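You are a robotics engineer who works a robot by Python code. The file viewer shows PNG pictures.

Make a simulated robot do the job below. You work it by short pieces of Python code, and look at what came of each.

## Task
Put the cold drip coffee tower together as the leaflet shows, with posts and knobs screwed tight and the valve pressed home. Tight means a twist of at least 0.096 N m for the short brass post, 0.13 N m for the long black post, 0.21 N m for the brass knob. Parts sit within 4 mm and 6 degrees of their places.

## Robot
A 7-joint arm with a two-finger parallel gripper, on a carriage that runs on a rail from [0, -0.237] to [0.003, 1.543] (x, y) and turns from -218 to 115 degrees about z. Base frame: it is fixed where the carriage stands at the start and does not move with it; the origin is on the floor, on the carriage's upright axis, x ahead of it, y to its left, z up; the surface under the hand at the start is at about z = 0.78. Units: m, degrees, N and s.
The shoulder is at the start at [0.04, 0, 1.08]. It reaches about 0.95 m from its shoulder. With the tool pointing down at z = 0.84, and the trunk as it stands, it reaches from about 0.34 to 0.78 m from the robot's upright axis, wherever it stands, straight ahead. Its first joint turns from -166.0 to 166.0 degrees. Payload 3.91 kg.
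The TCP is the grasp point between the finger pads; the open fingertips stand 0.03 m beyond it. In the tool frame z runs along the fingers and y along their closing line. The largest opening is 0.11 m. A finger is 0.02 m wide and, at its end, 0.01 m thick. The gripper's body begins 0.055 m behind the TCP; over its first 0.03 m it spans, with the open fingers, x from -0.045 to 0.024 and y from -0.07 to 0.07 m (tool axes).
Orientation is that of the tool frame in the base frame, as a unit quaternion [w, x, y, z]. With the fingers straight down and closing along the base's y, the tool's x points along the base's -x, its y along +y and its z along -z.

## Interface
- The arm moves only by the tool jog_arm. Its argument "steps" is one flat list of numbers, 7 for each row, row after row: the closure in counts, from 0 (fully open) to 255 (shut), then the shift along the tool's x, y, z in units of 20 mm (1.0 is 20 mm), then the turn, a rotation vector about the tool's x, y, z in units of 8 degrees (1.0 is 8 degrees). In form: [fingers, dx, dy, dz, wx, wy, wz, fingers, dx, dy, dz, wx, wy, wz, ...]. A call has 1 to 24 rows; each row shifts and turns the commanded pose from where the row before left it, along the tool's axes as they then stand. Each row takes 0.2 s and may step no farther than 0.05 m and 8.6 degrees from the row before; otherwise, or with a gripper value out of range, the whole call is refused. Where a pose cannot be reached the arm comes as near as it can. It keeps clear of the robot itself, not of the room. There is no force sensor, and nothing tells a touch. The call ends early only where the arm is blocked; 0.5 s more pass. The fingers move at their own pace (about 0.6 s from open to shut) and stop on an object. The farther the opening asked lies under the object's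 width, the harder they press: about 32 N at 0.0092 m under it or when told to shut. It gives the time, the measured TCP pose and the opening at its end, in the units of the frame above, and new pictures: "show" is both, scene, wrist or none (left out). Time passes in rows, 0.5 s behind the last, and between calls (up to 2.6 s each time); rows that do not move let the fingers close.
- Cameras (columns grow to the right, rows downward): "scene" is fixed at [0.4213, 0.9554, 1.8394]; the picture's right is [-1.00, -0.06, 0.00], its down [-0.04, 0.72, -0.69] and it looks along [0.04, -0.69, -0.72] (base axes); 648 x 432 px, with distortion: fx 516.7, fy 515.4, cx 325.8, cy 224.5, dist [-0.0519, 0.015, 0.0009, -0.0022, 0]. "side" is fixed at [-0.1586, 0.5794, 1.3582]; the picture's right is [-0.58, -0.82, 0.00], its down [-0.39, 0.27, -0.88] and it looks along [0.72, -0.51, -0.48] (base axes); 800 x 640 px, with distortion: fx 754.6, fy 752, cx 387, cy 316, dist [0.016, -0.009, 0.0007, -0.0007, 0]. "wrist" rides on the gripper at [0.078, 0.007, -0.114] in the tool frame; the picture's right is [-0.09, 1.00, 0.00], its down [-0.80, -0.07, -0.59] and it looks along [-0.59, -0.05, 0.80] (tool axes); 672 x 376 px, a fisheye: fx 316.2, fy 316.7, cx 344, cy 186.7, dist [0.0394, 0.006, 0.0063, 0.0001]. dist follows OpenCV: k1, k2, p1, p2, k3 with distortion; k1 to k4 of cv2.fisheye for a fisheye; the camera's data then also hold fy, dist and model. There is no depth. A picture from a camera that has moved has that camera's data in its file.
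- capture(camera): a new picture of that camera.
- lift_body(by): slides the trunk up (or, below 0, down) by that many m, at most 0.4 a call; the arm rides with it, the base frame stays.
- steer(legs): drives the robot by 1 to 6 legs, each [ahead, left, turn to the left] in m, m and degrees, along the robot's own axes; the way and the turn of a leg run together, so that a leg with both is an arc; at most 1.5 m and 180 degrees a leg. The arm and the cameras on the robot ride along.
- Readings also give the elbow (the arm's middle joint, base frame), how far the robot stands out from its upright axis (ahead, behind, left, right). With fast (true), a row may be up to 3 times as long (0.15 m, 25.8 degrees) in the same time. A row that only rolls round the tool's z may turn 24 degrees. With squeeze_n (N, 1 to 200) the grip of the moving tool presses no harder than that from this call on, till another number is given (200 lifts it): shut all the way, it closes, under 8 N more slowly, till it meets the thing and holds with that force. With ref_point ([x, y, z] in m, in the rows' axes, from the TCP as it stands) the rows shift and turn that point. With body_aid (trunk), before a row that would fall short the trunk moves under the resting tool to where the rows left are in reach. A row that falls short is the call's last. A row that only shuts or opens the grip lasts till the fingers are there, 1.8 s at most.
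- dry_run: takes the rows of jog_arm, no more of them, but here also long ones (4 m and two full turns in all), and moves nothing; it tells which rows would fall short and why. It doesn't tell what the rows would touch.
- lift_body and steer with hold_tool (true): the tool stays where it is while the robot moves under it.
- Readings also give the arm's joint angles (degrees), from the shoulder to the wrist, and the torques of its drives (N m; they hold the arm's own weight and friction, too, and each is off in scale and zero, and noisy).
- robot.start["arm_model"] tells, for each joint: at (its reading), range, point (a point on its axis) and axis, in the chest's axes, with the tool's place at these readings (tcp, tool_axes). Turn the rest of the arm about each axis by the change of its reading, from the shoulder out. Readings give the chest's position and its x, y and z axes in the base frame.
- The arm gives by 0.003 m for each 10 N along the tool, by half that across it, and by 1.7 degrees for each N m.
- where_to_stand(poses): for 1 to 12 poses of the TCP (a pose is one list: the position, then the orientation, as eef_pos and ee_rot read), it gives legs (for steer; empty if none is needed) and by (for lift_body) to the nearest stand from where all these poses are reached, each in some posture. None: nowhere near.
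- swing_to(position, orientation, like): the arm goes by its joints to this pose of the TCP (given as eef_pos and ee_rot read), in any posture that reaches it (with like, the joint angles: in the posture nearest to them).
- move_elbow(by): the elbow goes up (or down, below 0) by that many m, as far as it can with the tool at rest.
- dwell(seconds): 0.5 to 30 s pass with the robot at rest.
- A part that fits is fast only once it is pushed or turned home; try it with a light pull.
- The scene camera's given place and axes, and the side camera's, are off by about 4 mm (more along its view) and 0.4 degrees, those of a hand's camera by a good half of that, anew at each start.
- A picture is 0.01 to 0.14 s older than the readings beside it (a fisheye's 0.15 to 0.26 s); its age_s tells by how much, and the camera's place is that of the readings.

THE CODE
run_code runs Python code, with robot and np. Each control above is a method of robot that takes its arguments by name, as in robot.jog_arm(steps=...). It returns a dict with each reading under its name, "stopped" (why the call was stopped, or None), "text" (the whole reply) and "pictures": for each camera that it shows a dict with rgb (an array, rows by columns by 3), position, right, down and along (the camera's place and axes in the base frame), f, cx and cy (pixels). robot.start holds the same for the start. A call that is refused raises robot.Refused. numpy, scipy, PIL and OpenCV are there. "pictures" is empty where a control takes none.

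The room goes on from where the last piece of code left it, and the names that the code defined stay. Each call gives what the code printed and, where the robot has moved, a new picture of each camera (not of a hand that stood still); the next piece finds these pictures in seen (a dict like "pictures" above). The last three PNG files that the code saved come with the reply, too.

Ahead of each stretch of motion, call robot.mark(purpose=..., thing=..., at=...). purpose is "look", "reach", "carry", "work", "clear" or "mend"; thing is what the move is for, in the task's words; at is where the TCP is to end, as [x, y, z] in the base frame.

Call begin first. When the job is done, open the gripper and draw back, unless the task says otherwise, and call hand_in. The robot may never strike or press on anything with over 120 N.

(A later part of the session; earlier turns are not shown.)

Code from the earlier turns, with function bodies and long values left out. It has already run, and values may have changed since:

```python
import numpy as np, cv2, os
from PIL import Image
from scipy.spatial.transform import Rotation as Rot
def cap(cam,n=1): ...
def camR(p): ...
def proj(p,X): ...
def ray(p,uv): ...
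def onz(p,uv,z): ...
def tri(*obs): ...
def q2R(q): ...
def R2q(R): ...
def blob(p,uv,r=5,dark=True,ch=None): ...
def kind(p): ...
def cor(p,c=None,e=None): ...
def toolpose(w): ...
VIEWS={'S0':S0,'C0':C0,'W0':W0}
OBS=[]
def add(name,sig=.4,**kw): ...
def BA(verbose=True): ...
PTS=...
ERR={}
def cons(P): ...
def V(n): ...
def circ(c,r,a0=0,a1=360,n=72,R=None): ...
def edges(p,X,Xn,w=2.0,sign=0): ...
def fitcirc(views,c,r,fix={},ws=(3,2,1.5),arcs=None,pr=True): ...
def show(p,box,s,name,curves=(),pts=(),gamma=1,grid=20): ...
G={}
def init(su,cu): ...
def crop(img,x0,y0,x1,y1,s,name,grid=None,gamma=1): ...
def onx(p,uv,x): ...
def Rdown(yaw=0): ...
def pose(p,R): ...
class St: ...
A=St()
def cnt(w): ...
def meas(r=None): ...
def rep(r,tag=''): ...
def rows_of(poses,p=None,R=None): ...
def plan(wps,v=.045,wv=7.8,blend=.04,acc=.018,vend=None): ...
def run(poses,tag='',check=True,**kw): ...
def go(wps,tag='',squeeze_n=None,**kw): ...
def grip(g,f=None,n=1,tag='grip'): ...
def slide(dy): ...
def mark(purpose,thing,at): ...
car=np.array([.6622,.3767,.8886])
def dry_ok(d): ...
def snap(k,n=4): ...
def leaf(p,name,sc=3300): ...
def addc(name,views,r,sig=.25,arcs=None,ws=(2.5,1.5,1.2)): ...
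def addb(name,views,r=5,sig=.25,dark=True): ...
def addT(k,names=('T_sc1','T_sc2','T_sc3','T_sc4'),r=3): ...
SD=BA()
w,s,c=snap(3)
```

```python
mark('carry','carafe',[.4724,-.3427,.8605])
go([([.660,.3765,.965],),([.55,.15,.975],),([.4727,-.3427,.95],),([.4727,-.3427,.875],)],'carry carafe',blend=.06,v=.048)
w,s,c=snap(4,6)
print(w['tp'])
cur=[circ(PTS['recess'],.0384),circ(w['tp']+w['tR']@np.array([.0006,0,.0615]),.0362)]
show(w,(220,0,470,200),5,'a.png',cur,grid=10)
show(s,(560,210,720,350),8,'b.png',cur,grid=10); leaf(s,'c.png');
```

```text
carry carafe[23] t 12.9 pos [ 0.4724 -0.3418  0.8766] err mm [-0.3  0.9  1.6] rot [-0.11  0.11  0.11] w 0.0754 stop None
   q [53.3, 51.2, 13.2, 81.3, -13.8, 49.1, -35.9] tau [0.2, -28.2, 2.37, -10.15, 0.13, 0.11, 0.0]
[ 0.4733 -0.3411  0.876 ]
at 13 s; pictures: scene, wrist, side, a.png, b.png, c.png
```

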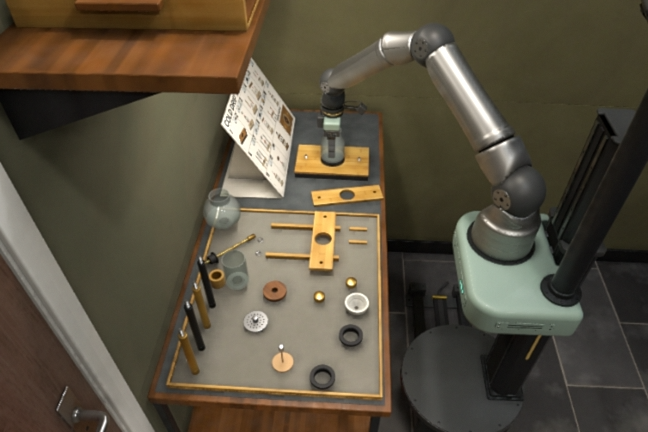

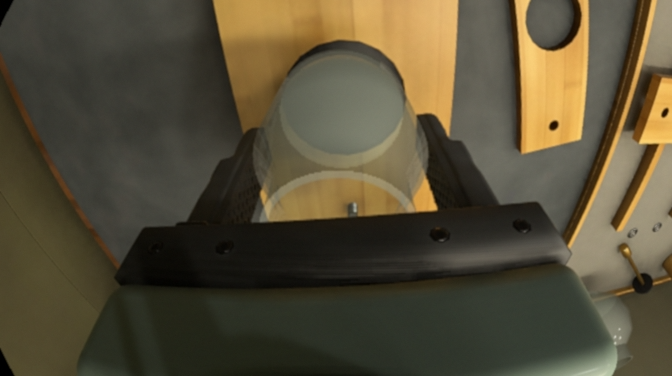

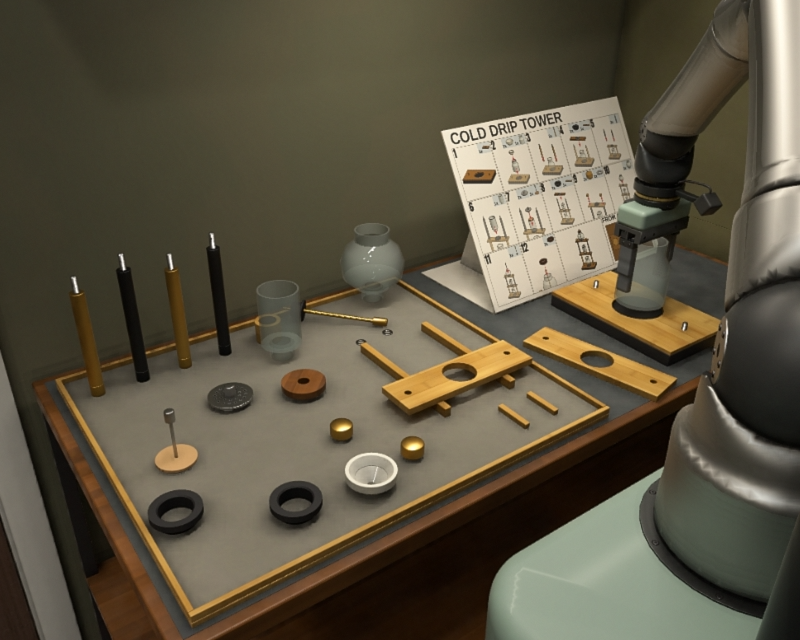

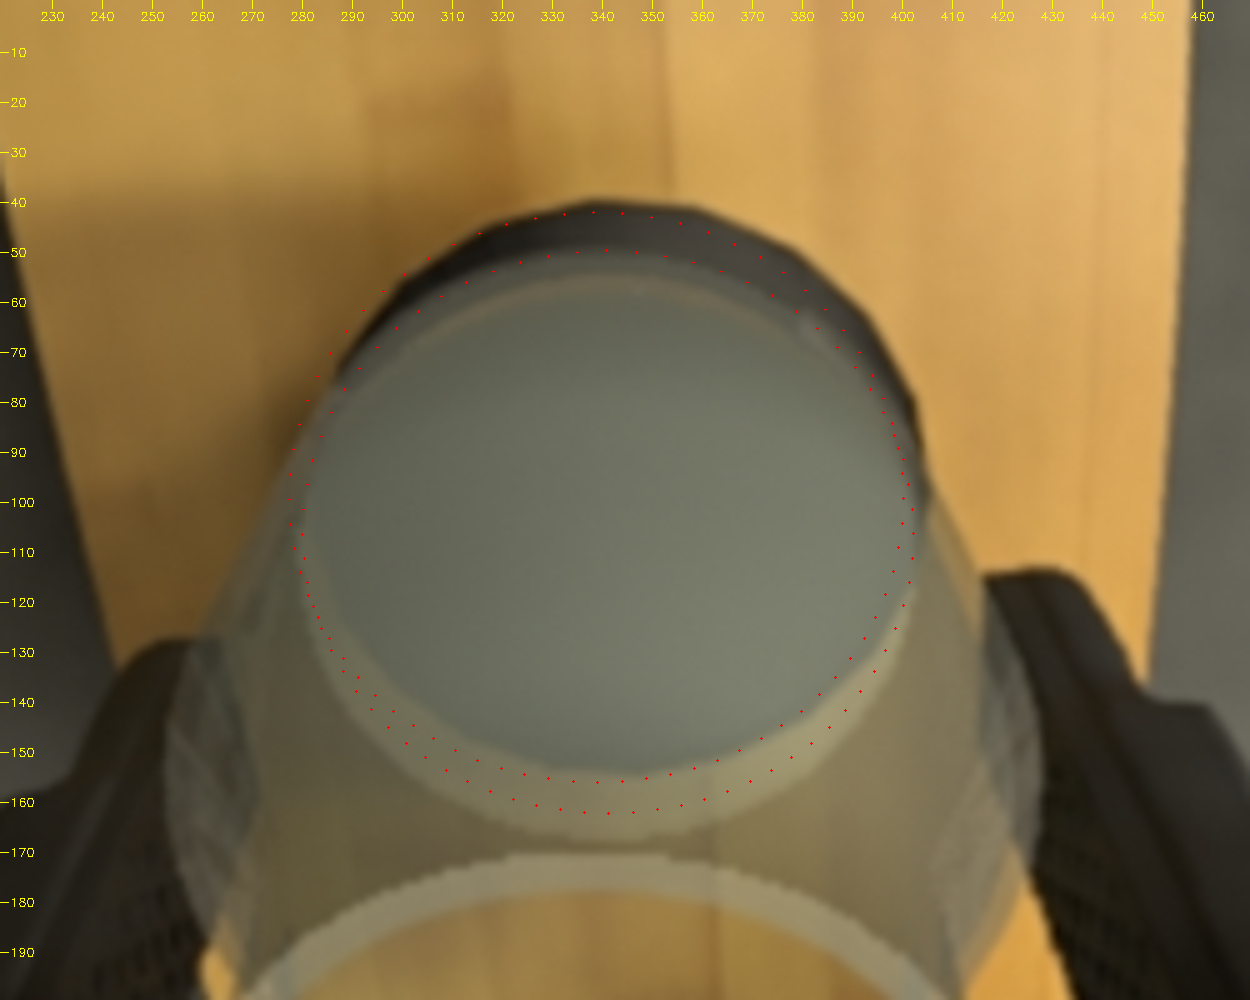

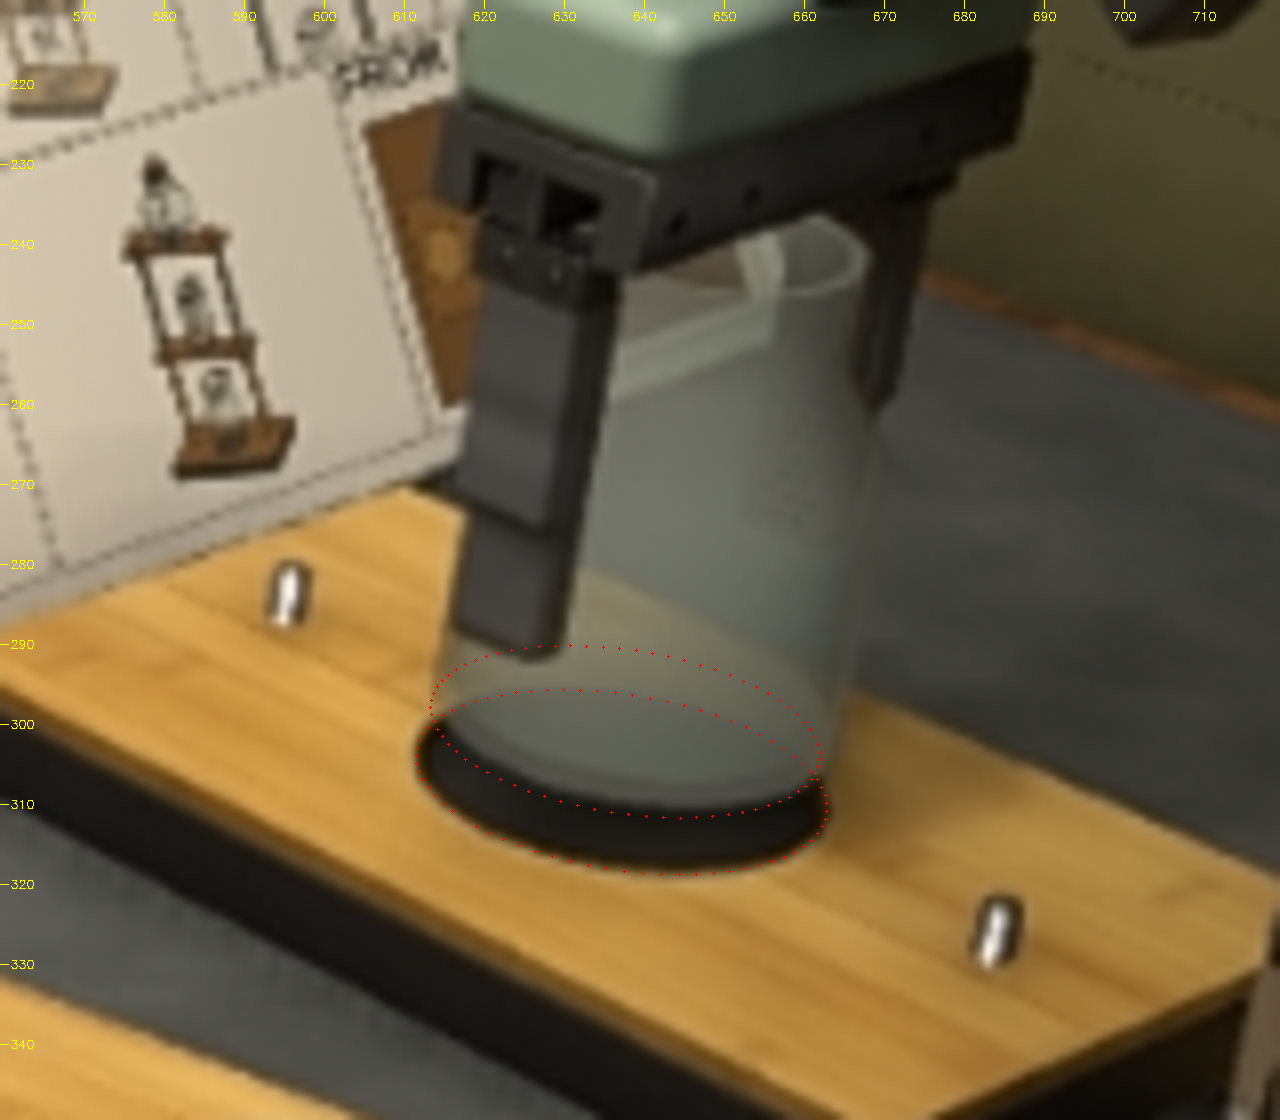

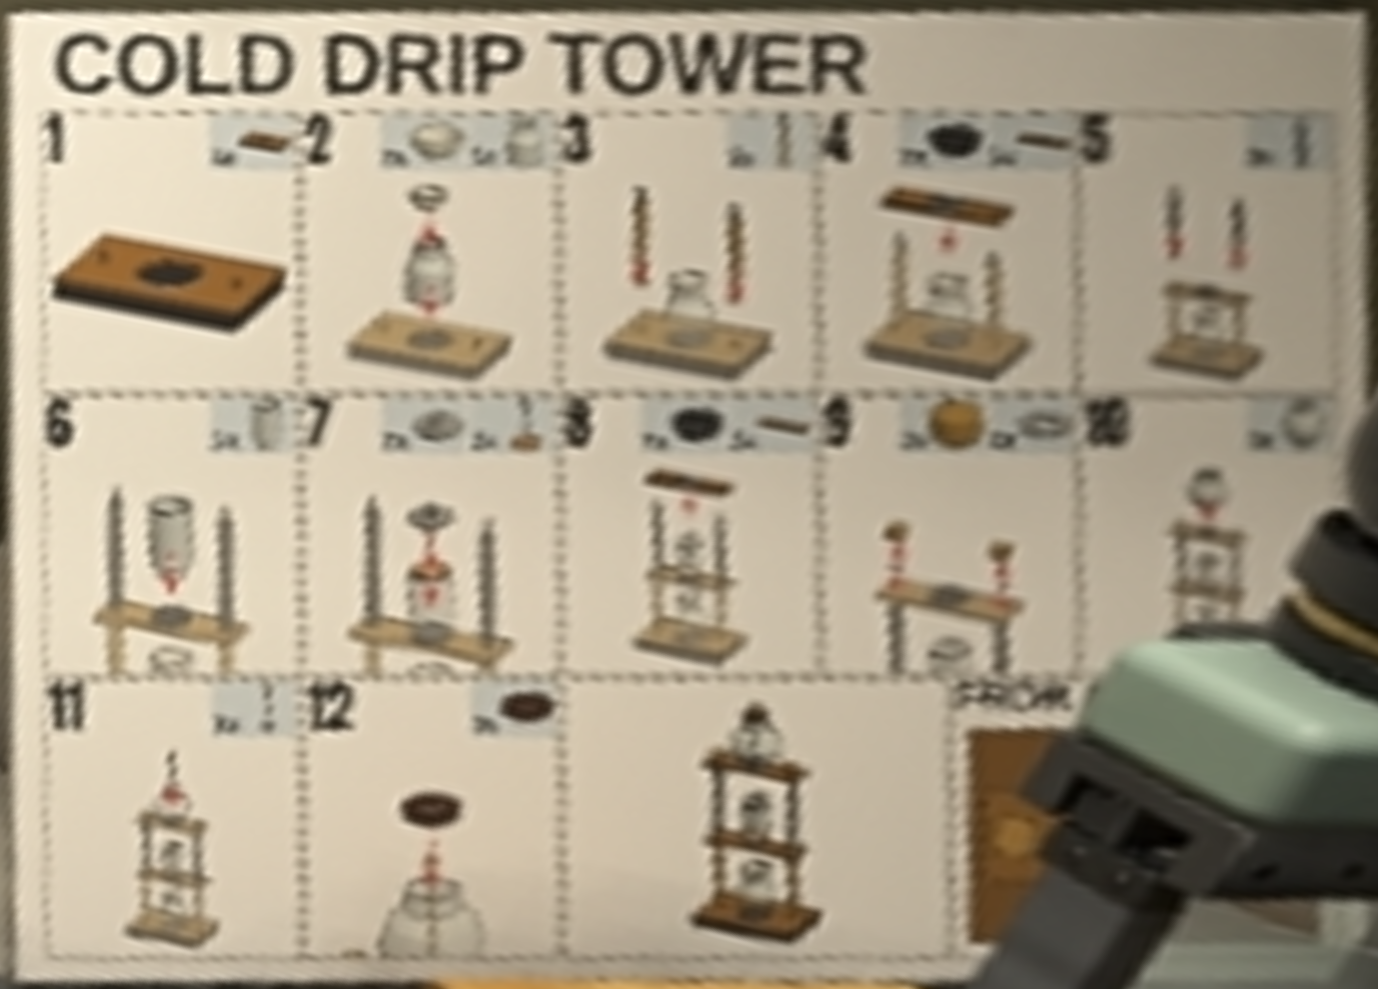

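```python
addc('recess',['W4'],.0384,.3,ws=(5,3,1.5)); addb('hB1',['W4'],7); addb('hA2',['W4'],5)
addc('holeB',['W4'],.0231,.6,ws=(4,2,1.5))
addc('disp',['W3'],.029,.3,ws=(4,2,1.5)); add('lidh',.6,W3=blob(V('W3'),(36,63),14))
addT(4,('T_sc1','T_sc2','T_sc4'))
SD=BA()
for n in ['hA1','hB1','recess','car','pt1','pt3','w1','funnel','disp']: print(n,PTS[n],SD[n]*1e3)
def TP(k):
    w=VIEWS['W'+str(k)]; e=ERR.get('W'+str(k),np.zeros(6)); return w['tp']+e[:3],Rot.from_rotvec(e[3:]).as_matrix()@w['tR']
w=V('W4'); tp,tR=TP(4); print('tool',tp,'cmd',A.p)
x=fitcirc([w],tp+[0,0,-.0615],.0362,fix={'z':tp[2]-.0615,'r':.0365},arcs=[(110,250)]); 
x=fitcirc([w],tp+[0,0,-.0575],.0365,fix={'z':tp[2]-.0575},arcs=[(-100,100)]); 
x=fitcirc([w],tp+[0,0,.0408],.026,fix={'z':tp[2]+.0408,'r':.0261},arcs=[(100,260)]); 
for k in(0,2,4):
    print(k,blob(V('S%d'%k),(379,323),9,dark=True,ch=2))
a=np.vstack([show(V('S%d'%k),(270,290,410,350),6,None) for k in (0,2,4)]); Image.fromarray(a).save('a.png')
```

```text
recess W4 [ 0.4714 -0.3397  0.803   0.0384] n 64 med 0.21
hB1 W4 [ 1.38 -2.32]
hA2 W4 [-0.12 -2.15]
holeB W4 [ 0.4205 -0.1938  0.7872  0.023 ] n 47 med 0.09
disp W3 [0.6253 0.2747 0.794  0.0295] n 68 med 0.16
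T_sc1 [1.63 1.59]
T_sc2 [1.86 1.24]
T_sc4 [ 1.87 -2.75]
cost 141.62977092193543 207
side [ 1.3688 -3.8594  6.8198] [0.3786 0.0431 0.1288] sd [1.2547 1.5633 1.0223] [0.0927 0.071  0.0537]
scene [ 0.9052 -1.5783 -2.3025] [-0.1447 -0.2972 -0.1098] sd [2.7691 2.6104 2.222 ] [0.1066 0.1126 0.1166]
wrist [1.4861 1.0417 3.2134] [ 0.3155 -0.1529 -0.1215] sd [0.1599 0.4371 0.8343] [0.1001 0.0719 0.0563]
W0 [ 0.2743 -0.2925 -0.7471] [-0.0575  0.0511  0.0104]
W1 [-0.1441  1.0413  0.0765] [ 0.0881 -0.0315  0.0761]
W2 [-0.7583 -0.1698  0.0181] [-0.0929  0.0629 -0.0525]
W3 [ 0.5955  0.1169 -0.0024] [ 0.0005 -0.0144  0.0522]
W4 [-0.0612 -0.2876  0.4907] [ 0.118  -0.0974 -0.086 ]
[('S4', 'T_sc1', array([-0.5, -2.7])), ('S4', 'T_sc2', array([-0.7, -2.3])), ('S4', 'T_sc4', array([-0.7,  1.8]))]
hA1 [0.4804 0.0969 0.8096] [0.6288 0.4674 0.8657]
hB1 [ 0.5034 -0.1753  0.7873] [0.6343 0.4975 0.8887]
recess [ 0.4713 -0.3395  0.8036] [0.6628 0.4829 1.0625]
car [0.6615 0.3767 0.8873] [0.8725 0.4923 1.2602]
pt1 [0.7408 0.4114 0.9562] [1.2324 0.7595 1.1367]
pt3 [0.74   0.2921 0.9562] [1.565  1.0043 1.1497]
w1 [0.6548 0.0065 0.7858] [0.8279 0.6831 1.0083]
funnel [0.3856 0.217  0.8087] [0.671  0.508  0.9437]
disp [0.6259 0.2758 0.7946] [0.6647 0.5472 1.0883]
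tool [ 0.4732 -0.3414  0.8765] cmd [ 0.4727 -0.3427  0.875 ]
[ 0.4724 -0.3423  0.815   0.0365] n 60 med 0.3
[ 0.474  -0.3412  0.819   0.0359] n 72 med 0.19
[ 0.4724 -0.3415  0.9173  0.0261] n 63 med 0.27
0 (np.float64(379.26), np.float64(325.98))
2 (np.float64(379.16), np.float64(325.93))
4 (np.float64(379.01), np.float64(323.39))
at 13 s; pictures: a.png
```

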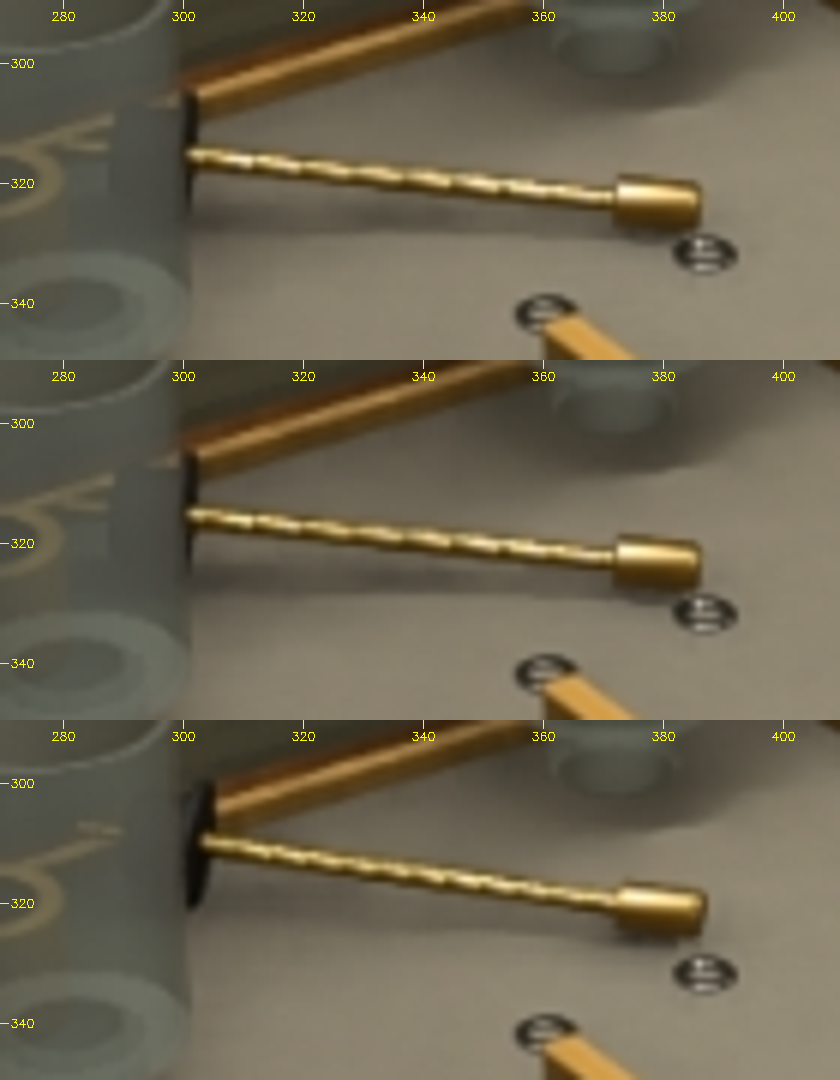

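```python
OBS[:]=[o for o in OBS if o[0]!='S4']
add('T_sc1',.7,S4=(644.3,237.3)); add('T_sc2',.7,S4=(653.4,233.9)); add('T_sc4',.7,S4=(675.2,226.4))
SD=BA(False); print(PTS['recess'],TP(4)[0])
t=A.p+[-.0012,.0018,0]
go([([t[0],t[1],.869],),([t[0],t[1],.858],)],'set carafe',v=.006,blend=.003)
w,s,c=snap(5)
show(w,(220,0,470,200),4,'a.png',grid=10); show(s,(560,210,720,350),6,'b.png',grid=10); print(w['tp'])
```

```text
[ 0.4706 -0.3394  0.8048] [ 0.4733 -0.3412  0.8762]
set carafe[3] t 13.8 pos [ 0.4715 -0.3389  0.8594] err mm [-0.   2.   1.4] rot [-0.11  0.11  0.11] w 0.0754 stop None
   q [53.1, 52.5, 12.8, 81.9, -14.0, 47.2, -35.6] tau [0.23, -28.6, 2.36, -9.61, 0.15, 0.07, 0.02]
[ 0.4705 -0.3397  0.8602]
at 14 s; pictures: scene, wrist, side, a.png, b.png
```

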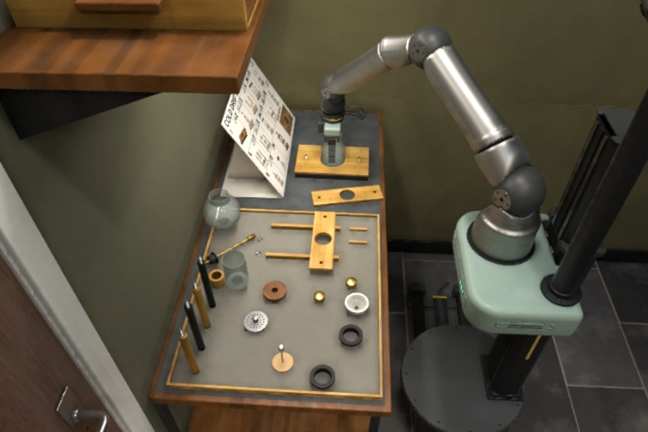

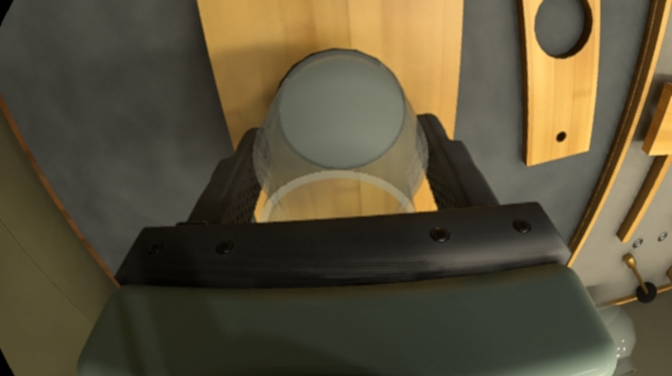

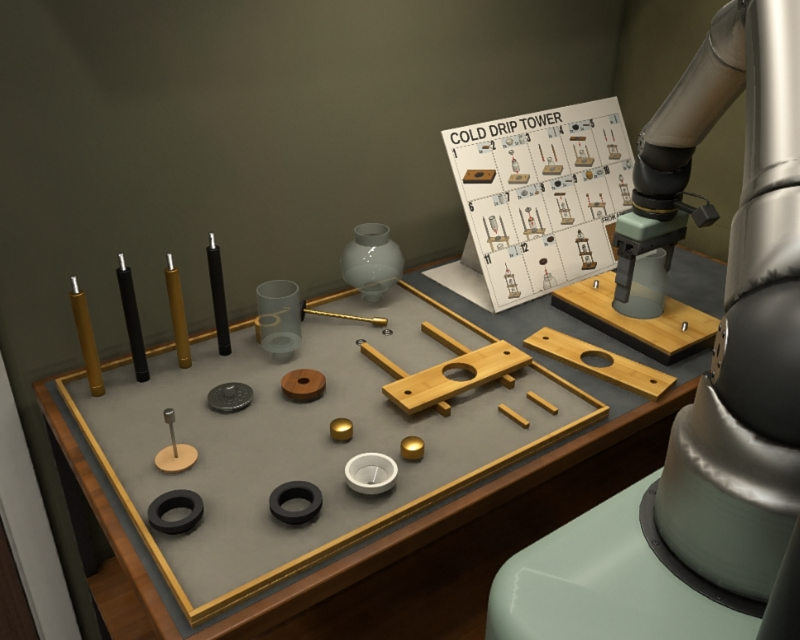

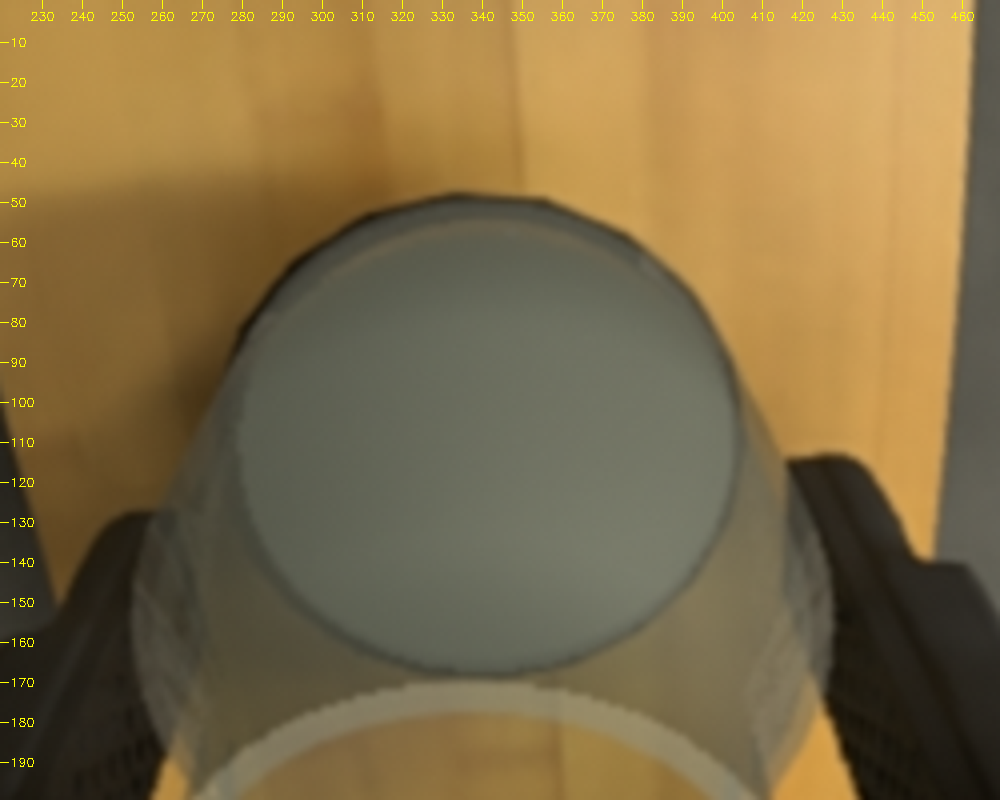

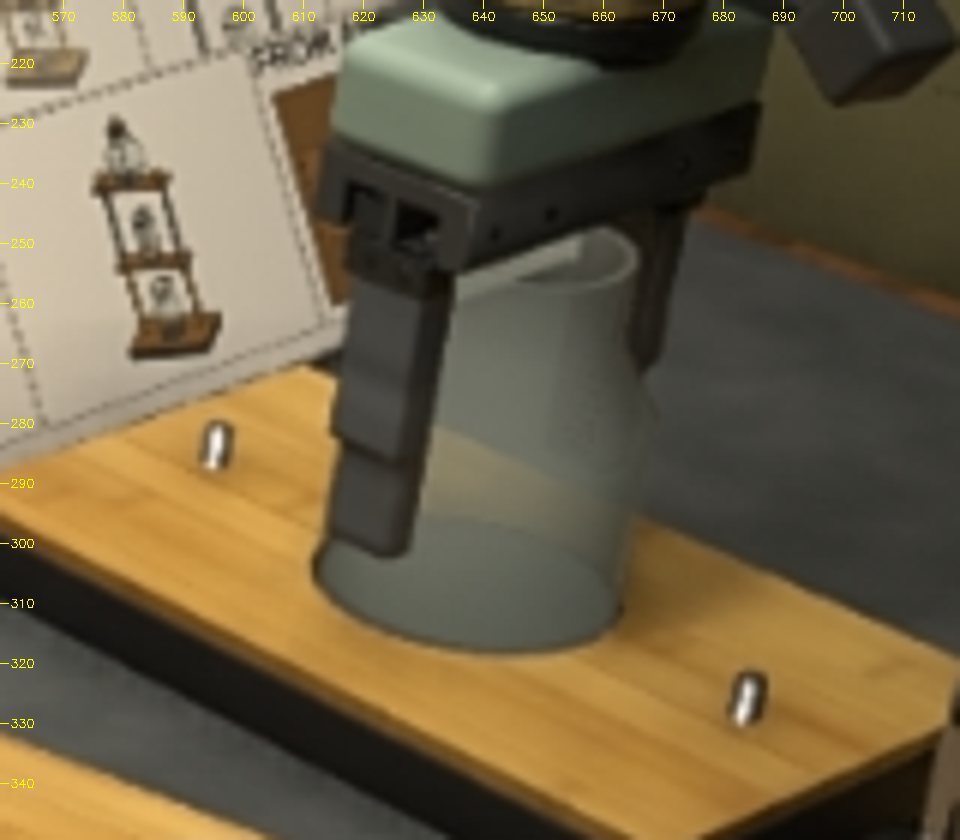

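```python
mark('clear','carafe',[.4715,-.341,.96])
run([(A.p+[0,0,-.0007],A.R,cnt(.095)),(A.p+[0,0,-.0007],A.R,cnt(.095))],'open')
f=PTS['funnel'].copy(); print(f)
mark('reach','funnel',[f[0],f[1],.826])
go([([.4715,-.341,.975],),([f[0]-.0003,f[1]-.0008,.90],None,cnt(.076)),([f[0]-.0003,f[1]-.0008,.825],)],'to funnel',blend=.035,v=.048,vend=.012)
grip(255,10)
w,s,c=snap(6)
show(w,(220,0,470,240),4,'a.png',[circ(f,.029)],grid=10); show(s,(560,210,720,350),6,'b.png',grid=10); print(w['tp'])
```

```text
open[2] t 14.6 pos [ 0.4712 -0.341   0.8589] err mm [-0.3 -0.1  1.6] rot [-0.11  0.11  0.11] w 0.0952 stop None
   q [52.9, 52.7, 12.7, 81.7, -14.0, 47.2, -35.5] tau [0.55, -26.69, 2.38, -8.94, 0.19, 0.09, -0.03]
[0.3856 0.2168 0.8085]
to funnel[19] t 18.9 pos [0.3851 0.2174 0.8248] err mm [-0.2  1.4 -0.2] rot [-0.23 -0.23 -0.23] w 0.0767 stop None
   q [-13.0, 34.9, 8.3, 132.0, -20.5, 14.2, 39.8] tau [0.93, -18.68, 1.52, -3.99, 0.18, 0.14, -0.05]
grip[1] t 20.5 pos [0.3852 0.2175 0.8249] err mm [-0.1  1.5 -0.1] rot [-0.23 -0.23 -0.23] w 0.0574 stop None
   q [-13.0, 34.9, 8.3, 132.0, -20.5, 14.2, 39.8] tau [0.51, -18.12, 1.55, -4.05, 0.19, 0.12, -0.01]
[0.3847 0.2174 0.8255]
at 21 s; pictures: scene, wrist, side, a.png, b.png
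```

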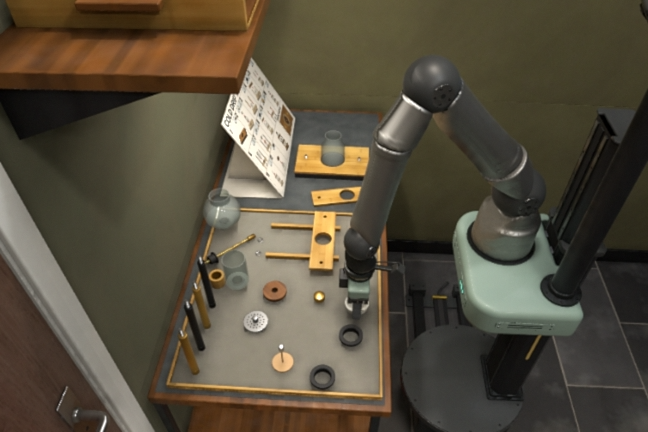

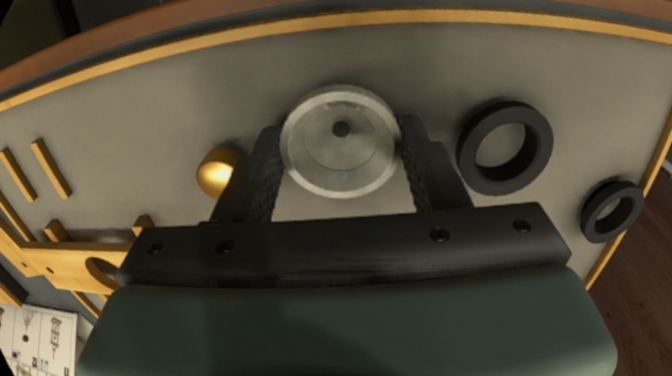

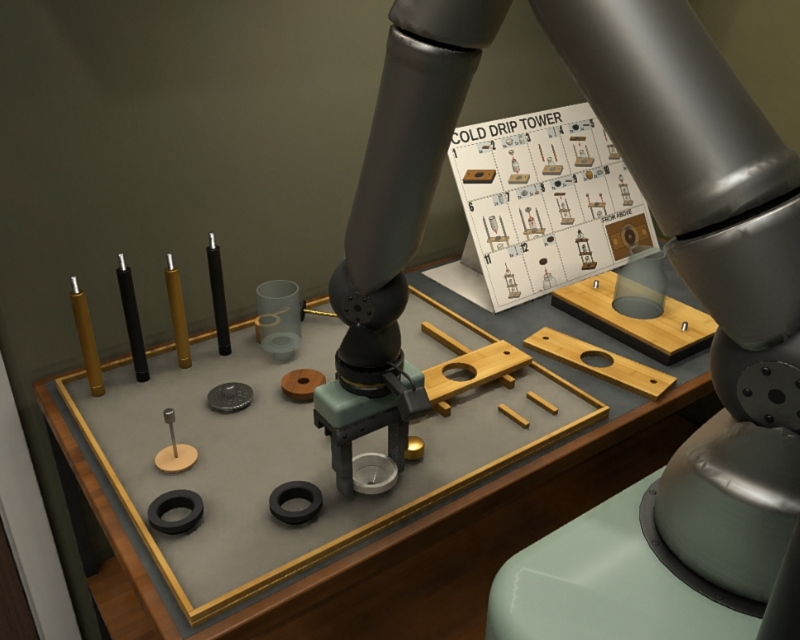

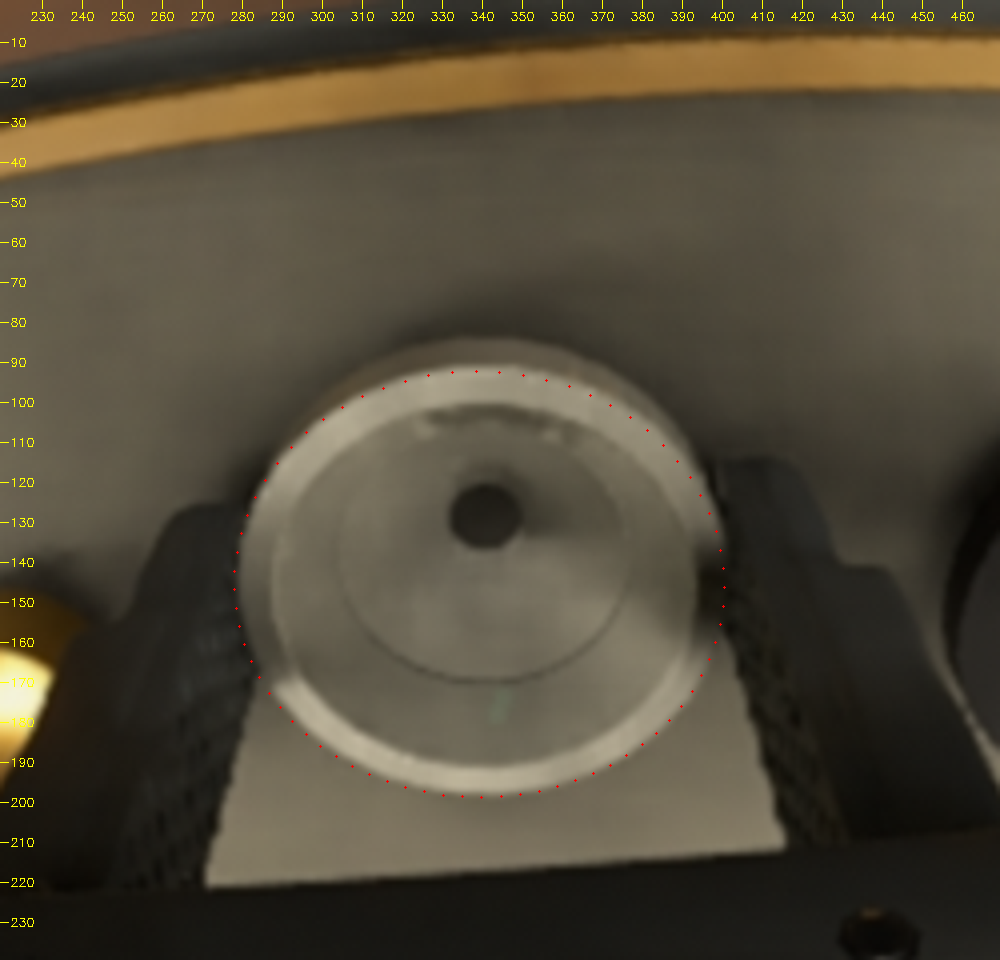

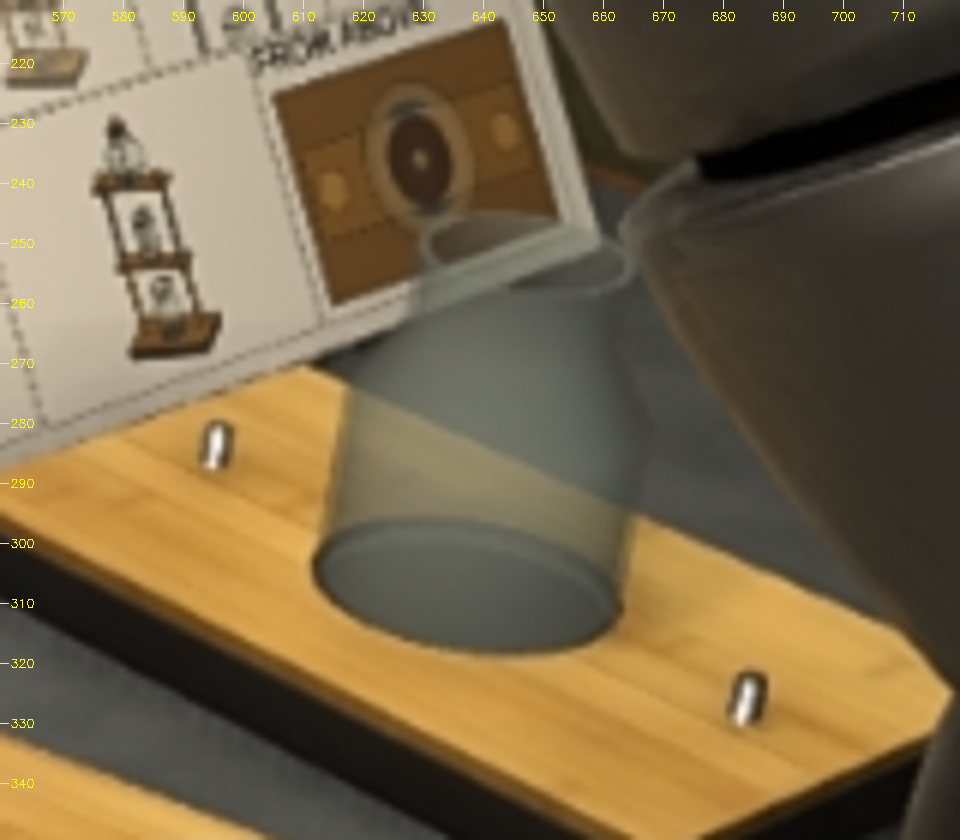

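```python
A.p=A.p+[0,.0009,.0008]
addc('ring1',['W6'],.0279,.4,ws=(4,2,1.5))
mark('carry','funnel',[.4705,-.3398,.926])
go([([.3856,.2168,.90],),([.4703,-.3398,.985],),([.4703,-.3398,.934],)],'carry funnel',blend=.04,v=.048,vend=.01)
w,s,c=snap(7)
tp,tR=TP(7)
cur=[circ([.4706,-.3398,.901],.0261),circ(tp+[0,0,-.0167],.029)]
show(w,(220,20,470,240),4,'a.png',cur,grid=10); show(s,(590,180,710,300),9,'b.png',cur,grid=10);show(c,(305,105,365,165),14,'c.png',cur,grid=10); print(w['tp'])
```

```text
ring1 W6 [0.3972 0.3057 0.8035 0.028 ] n 70 med 0.11
carry funnel[18] t 24.6 pos [ 0.4693 -0.3396  0.9342] err mm [-1.   0.2  0.2] rot [ 0.11 -0.11  0.  ] w 0.0576 stop None
   q [53.5, 45.7, 13.3, 81.5, -11.6, 54.1, -37.2] tau [0.9, -26.46, 2.34, -9.96, 0.16, 0.06, -0.01]
[ 0.469  -0.3385  0.9347]
at 25 s; pictures: scene, wrist, side, a.png, b.png, c.png
```

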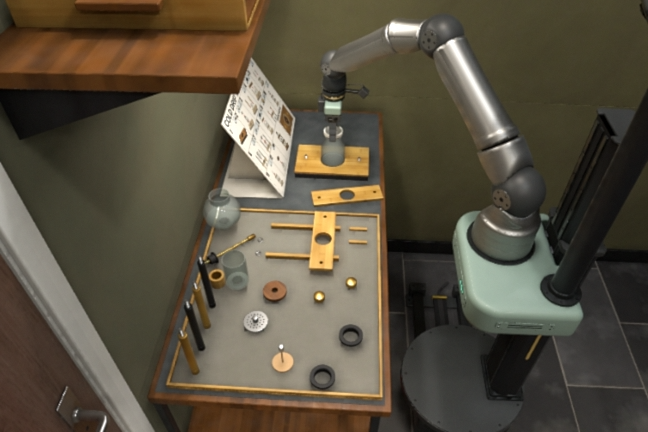

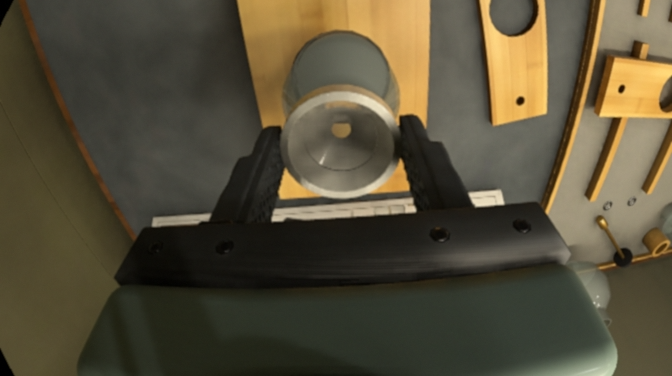

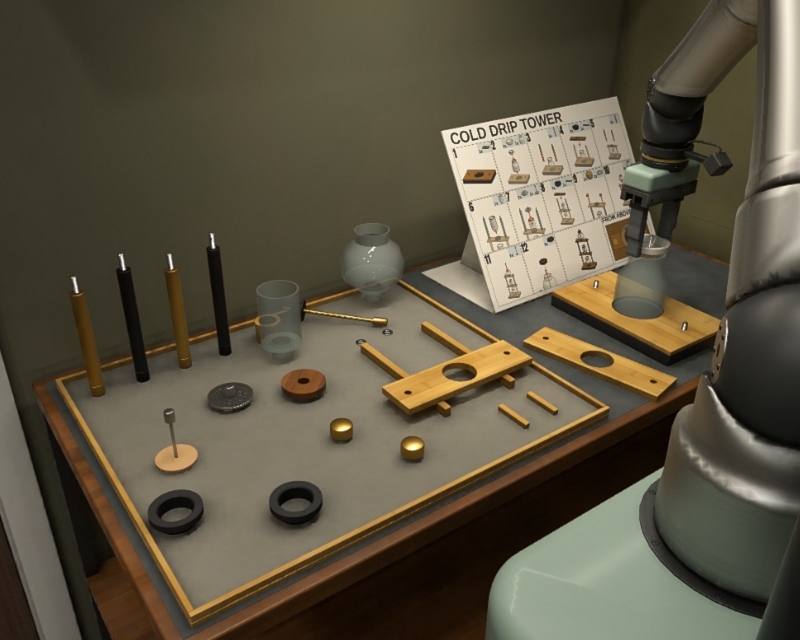

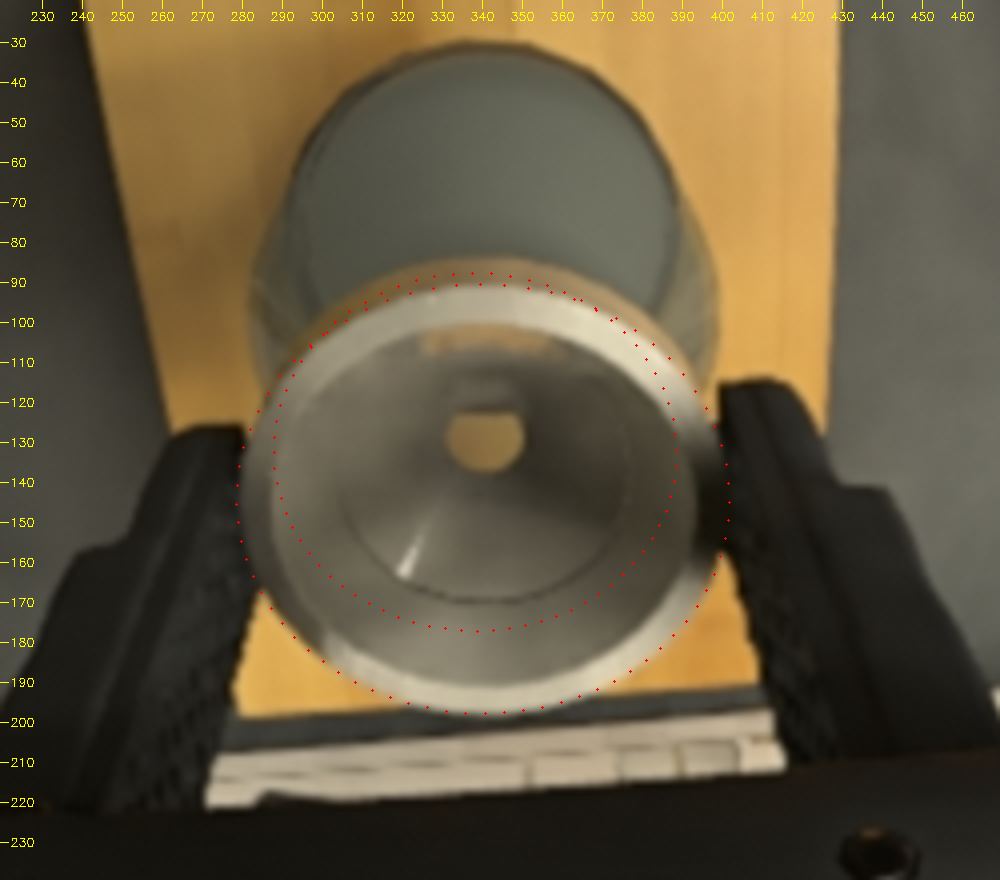

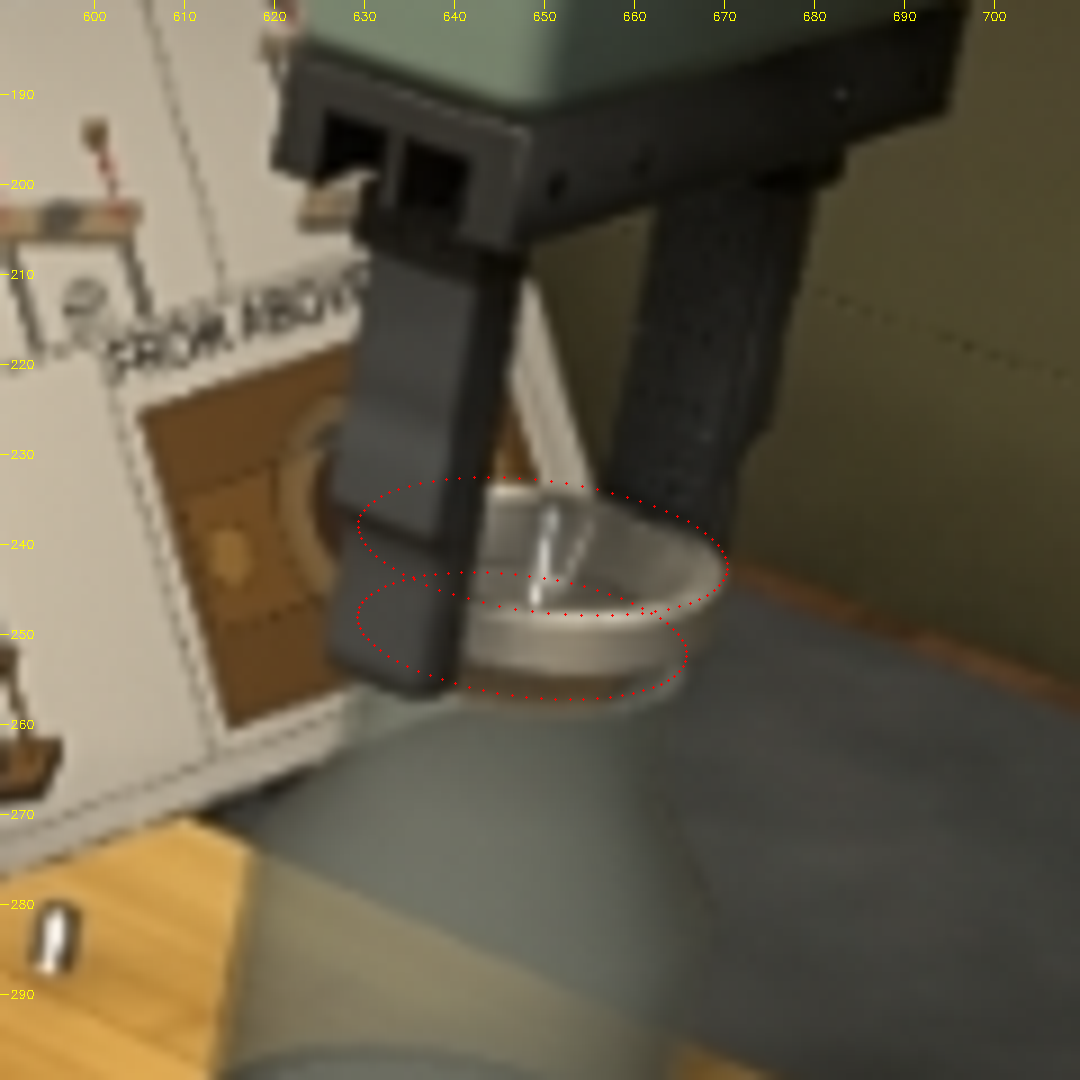

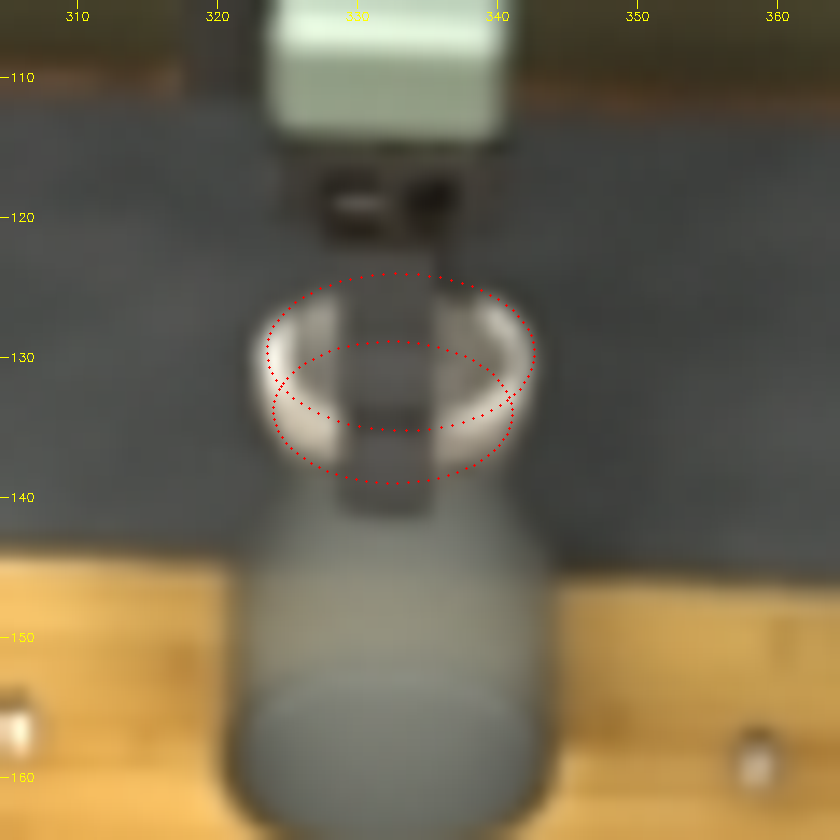

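```python
addc('recess',['W7'],.0384,.5,ws=(3,2,1.5),arcs={'W7':(80,280)}); addb('hB1',['W7'],6); addb('hA2',['W7'],5)
t=np.array([.4708,-.3398,.9252])
go([(t,)],'seat funnel',v=.004)
mark('clear','funnel',[.4708,-.34,.98])
run([(A.p,A.R,cnt(.074))]*2,'open')
P3=PTS['pt3'].copy()
mark('reach','short brass post',[P3[0],P3[1],.923])
ps=plan([([.4708,-.3398,.99],),([.60,.20,.97],None,cnt(.05)),([.66,P3[1],.93],None,cnt(.042)),([.708,P3[1],.923],)],blend=.04,v=.048,vend=.012)
print(len(ps),robot.dry_run(steps=rows_of(ps[-24:],*( (ps[-25][0],ps[-25][1]) if len(ps)>24 else (A.p,A.R))))['text'])
print(robot.dry_run(steps=rows_of([(np.array([.74,P3[1],.923]),A.R,100),(np.array([.74,P3[1],.94]),A.R,100)]))['text'])
```

```text
recess W7 [ 0.4707 -0.3397  0.8048  0.0393] n 68 med 0.17
hB1 W7 [ 2.21 -0.42]
hA2 W7 [ 2.9 -0.7]
seat funnel[3] t 25.4 pos [ 0.4707 -0.3403  0.925 ] err mm [-0.1 -0.5 -0.2] rot [ 0.11 -0.11  0.  ] w 0.0576 stop None
   q [53.3, 46.5, 13.2, 81.5, -11.8, 53.3, -37.0] tau [0.09, -26.03, 2.23, -9.55, 0.21, -0.02, 0.0]
open[2] t 26.2 pos [ 0.4707 -0.3402  0.925 ] err mm [-0.1 -0.4 -0.2] rot [ 0.11 -0.11  0.  ] w 0.0742 stop None
   q [53.3, 46.4, 13.1, 81.5, -11.8, 53.3, -37.0] tau [0.58, -25.76, 2.33, -10.37, 0.2, 0.15, 0.0]
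20 every row is in reach
every row is in reach
at 26 s; pictures: scene, wrist, side
```

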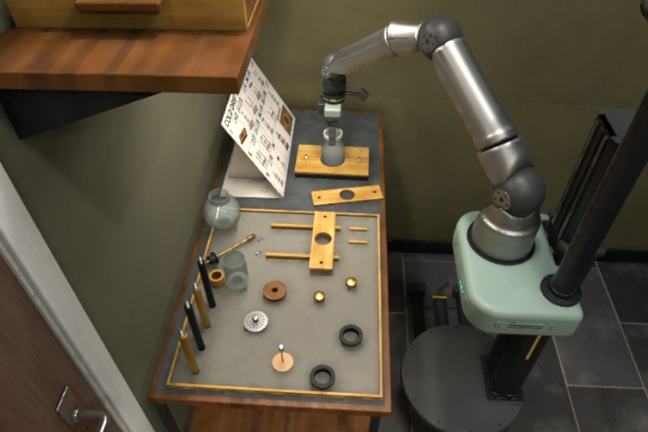

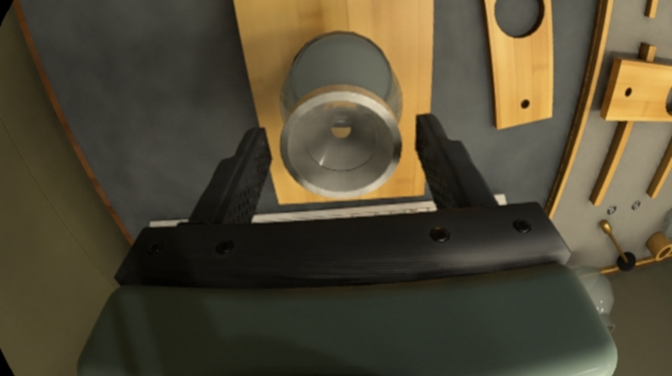

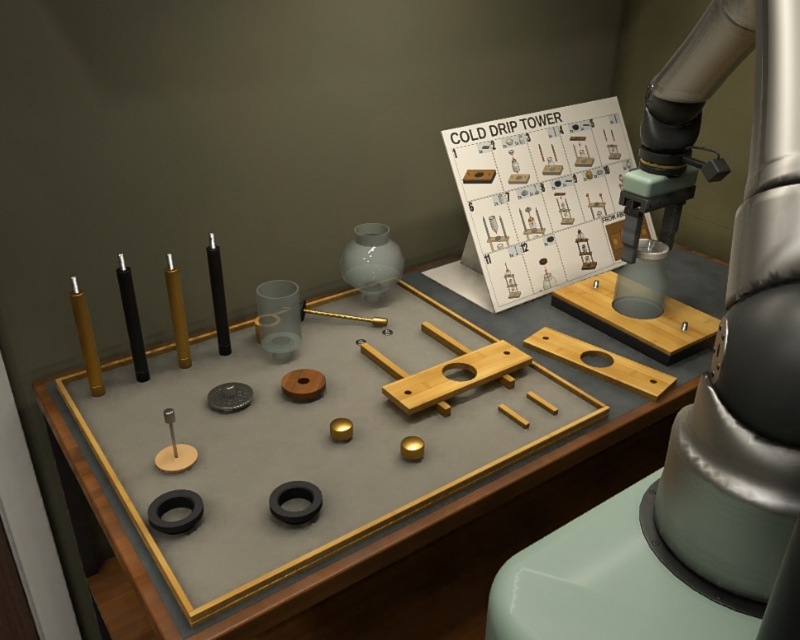

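```python
ps=plan([([.4708,-.3398,.99],),([.60,.20,.97],None,cnt(.05)),([.66,P3[1],.93],None,cnt(.042)),([.712,P3[1],.925],)],blend=.04,v=.048,vend=.012)
run(ps,'to post')
w,s,c=snap(8,6)
def cylcurves(x,y,z0,z1,r,n=24): return [circ([x,y,z0],r,n=n),circ([x,y,z1],r,n=n)]
cur=sum([cylcurves(PTS[n][0],PTS[n][1],.785,PTS[n][2]-.021,.008) for n in('pt1','pt2','pt3','pt4')],[])
show(w,(230,60,470,240),5,'a.png',cur,grid=10,gamma=.7); show(s,(100,190,260,390),6,'b.png',cur,grid=10,gamma=.7); print(w['tp'])
```

```text
to post[20] t 31.2 pos [0.7112 0.2911 0.9245] err mm [-0.8 -0.6 -0.5] rot [ 0.   -0.11  0.  ] w 0.0471 stop None
   q [-10.2, 62.4, 15.9, 50.3, -15.2, 68.9, 23.4] tau [0.44, -30.51, 2.47, -11.14, 0.19, 0.09, 0.01]
[0.7125 0.2915 0.9244]
at 31 s; pictures: scene, wrist, side, a.png, b.png
```

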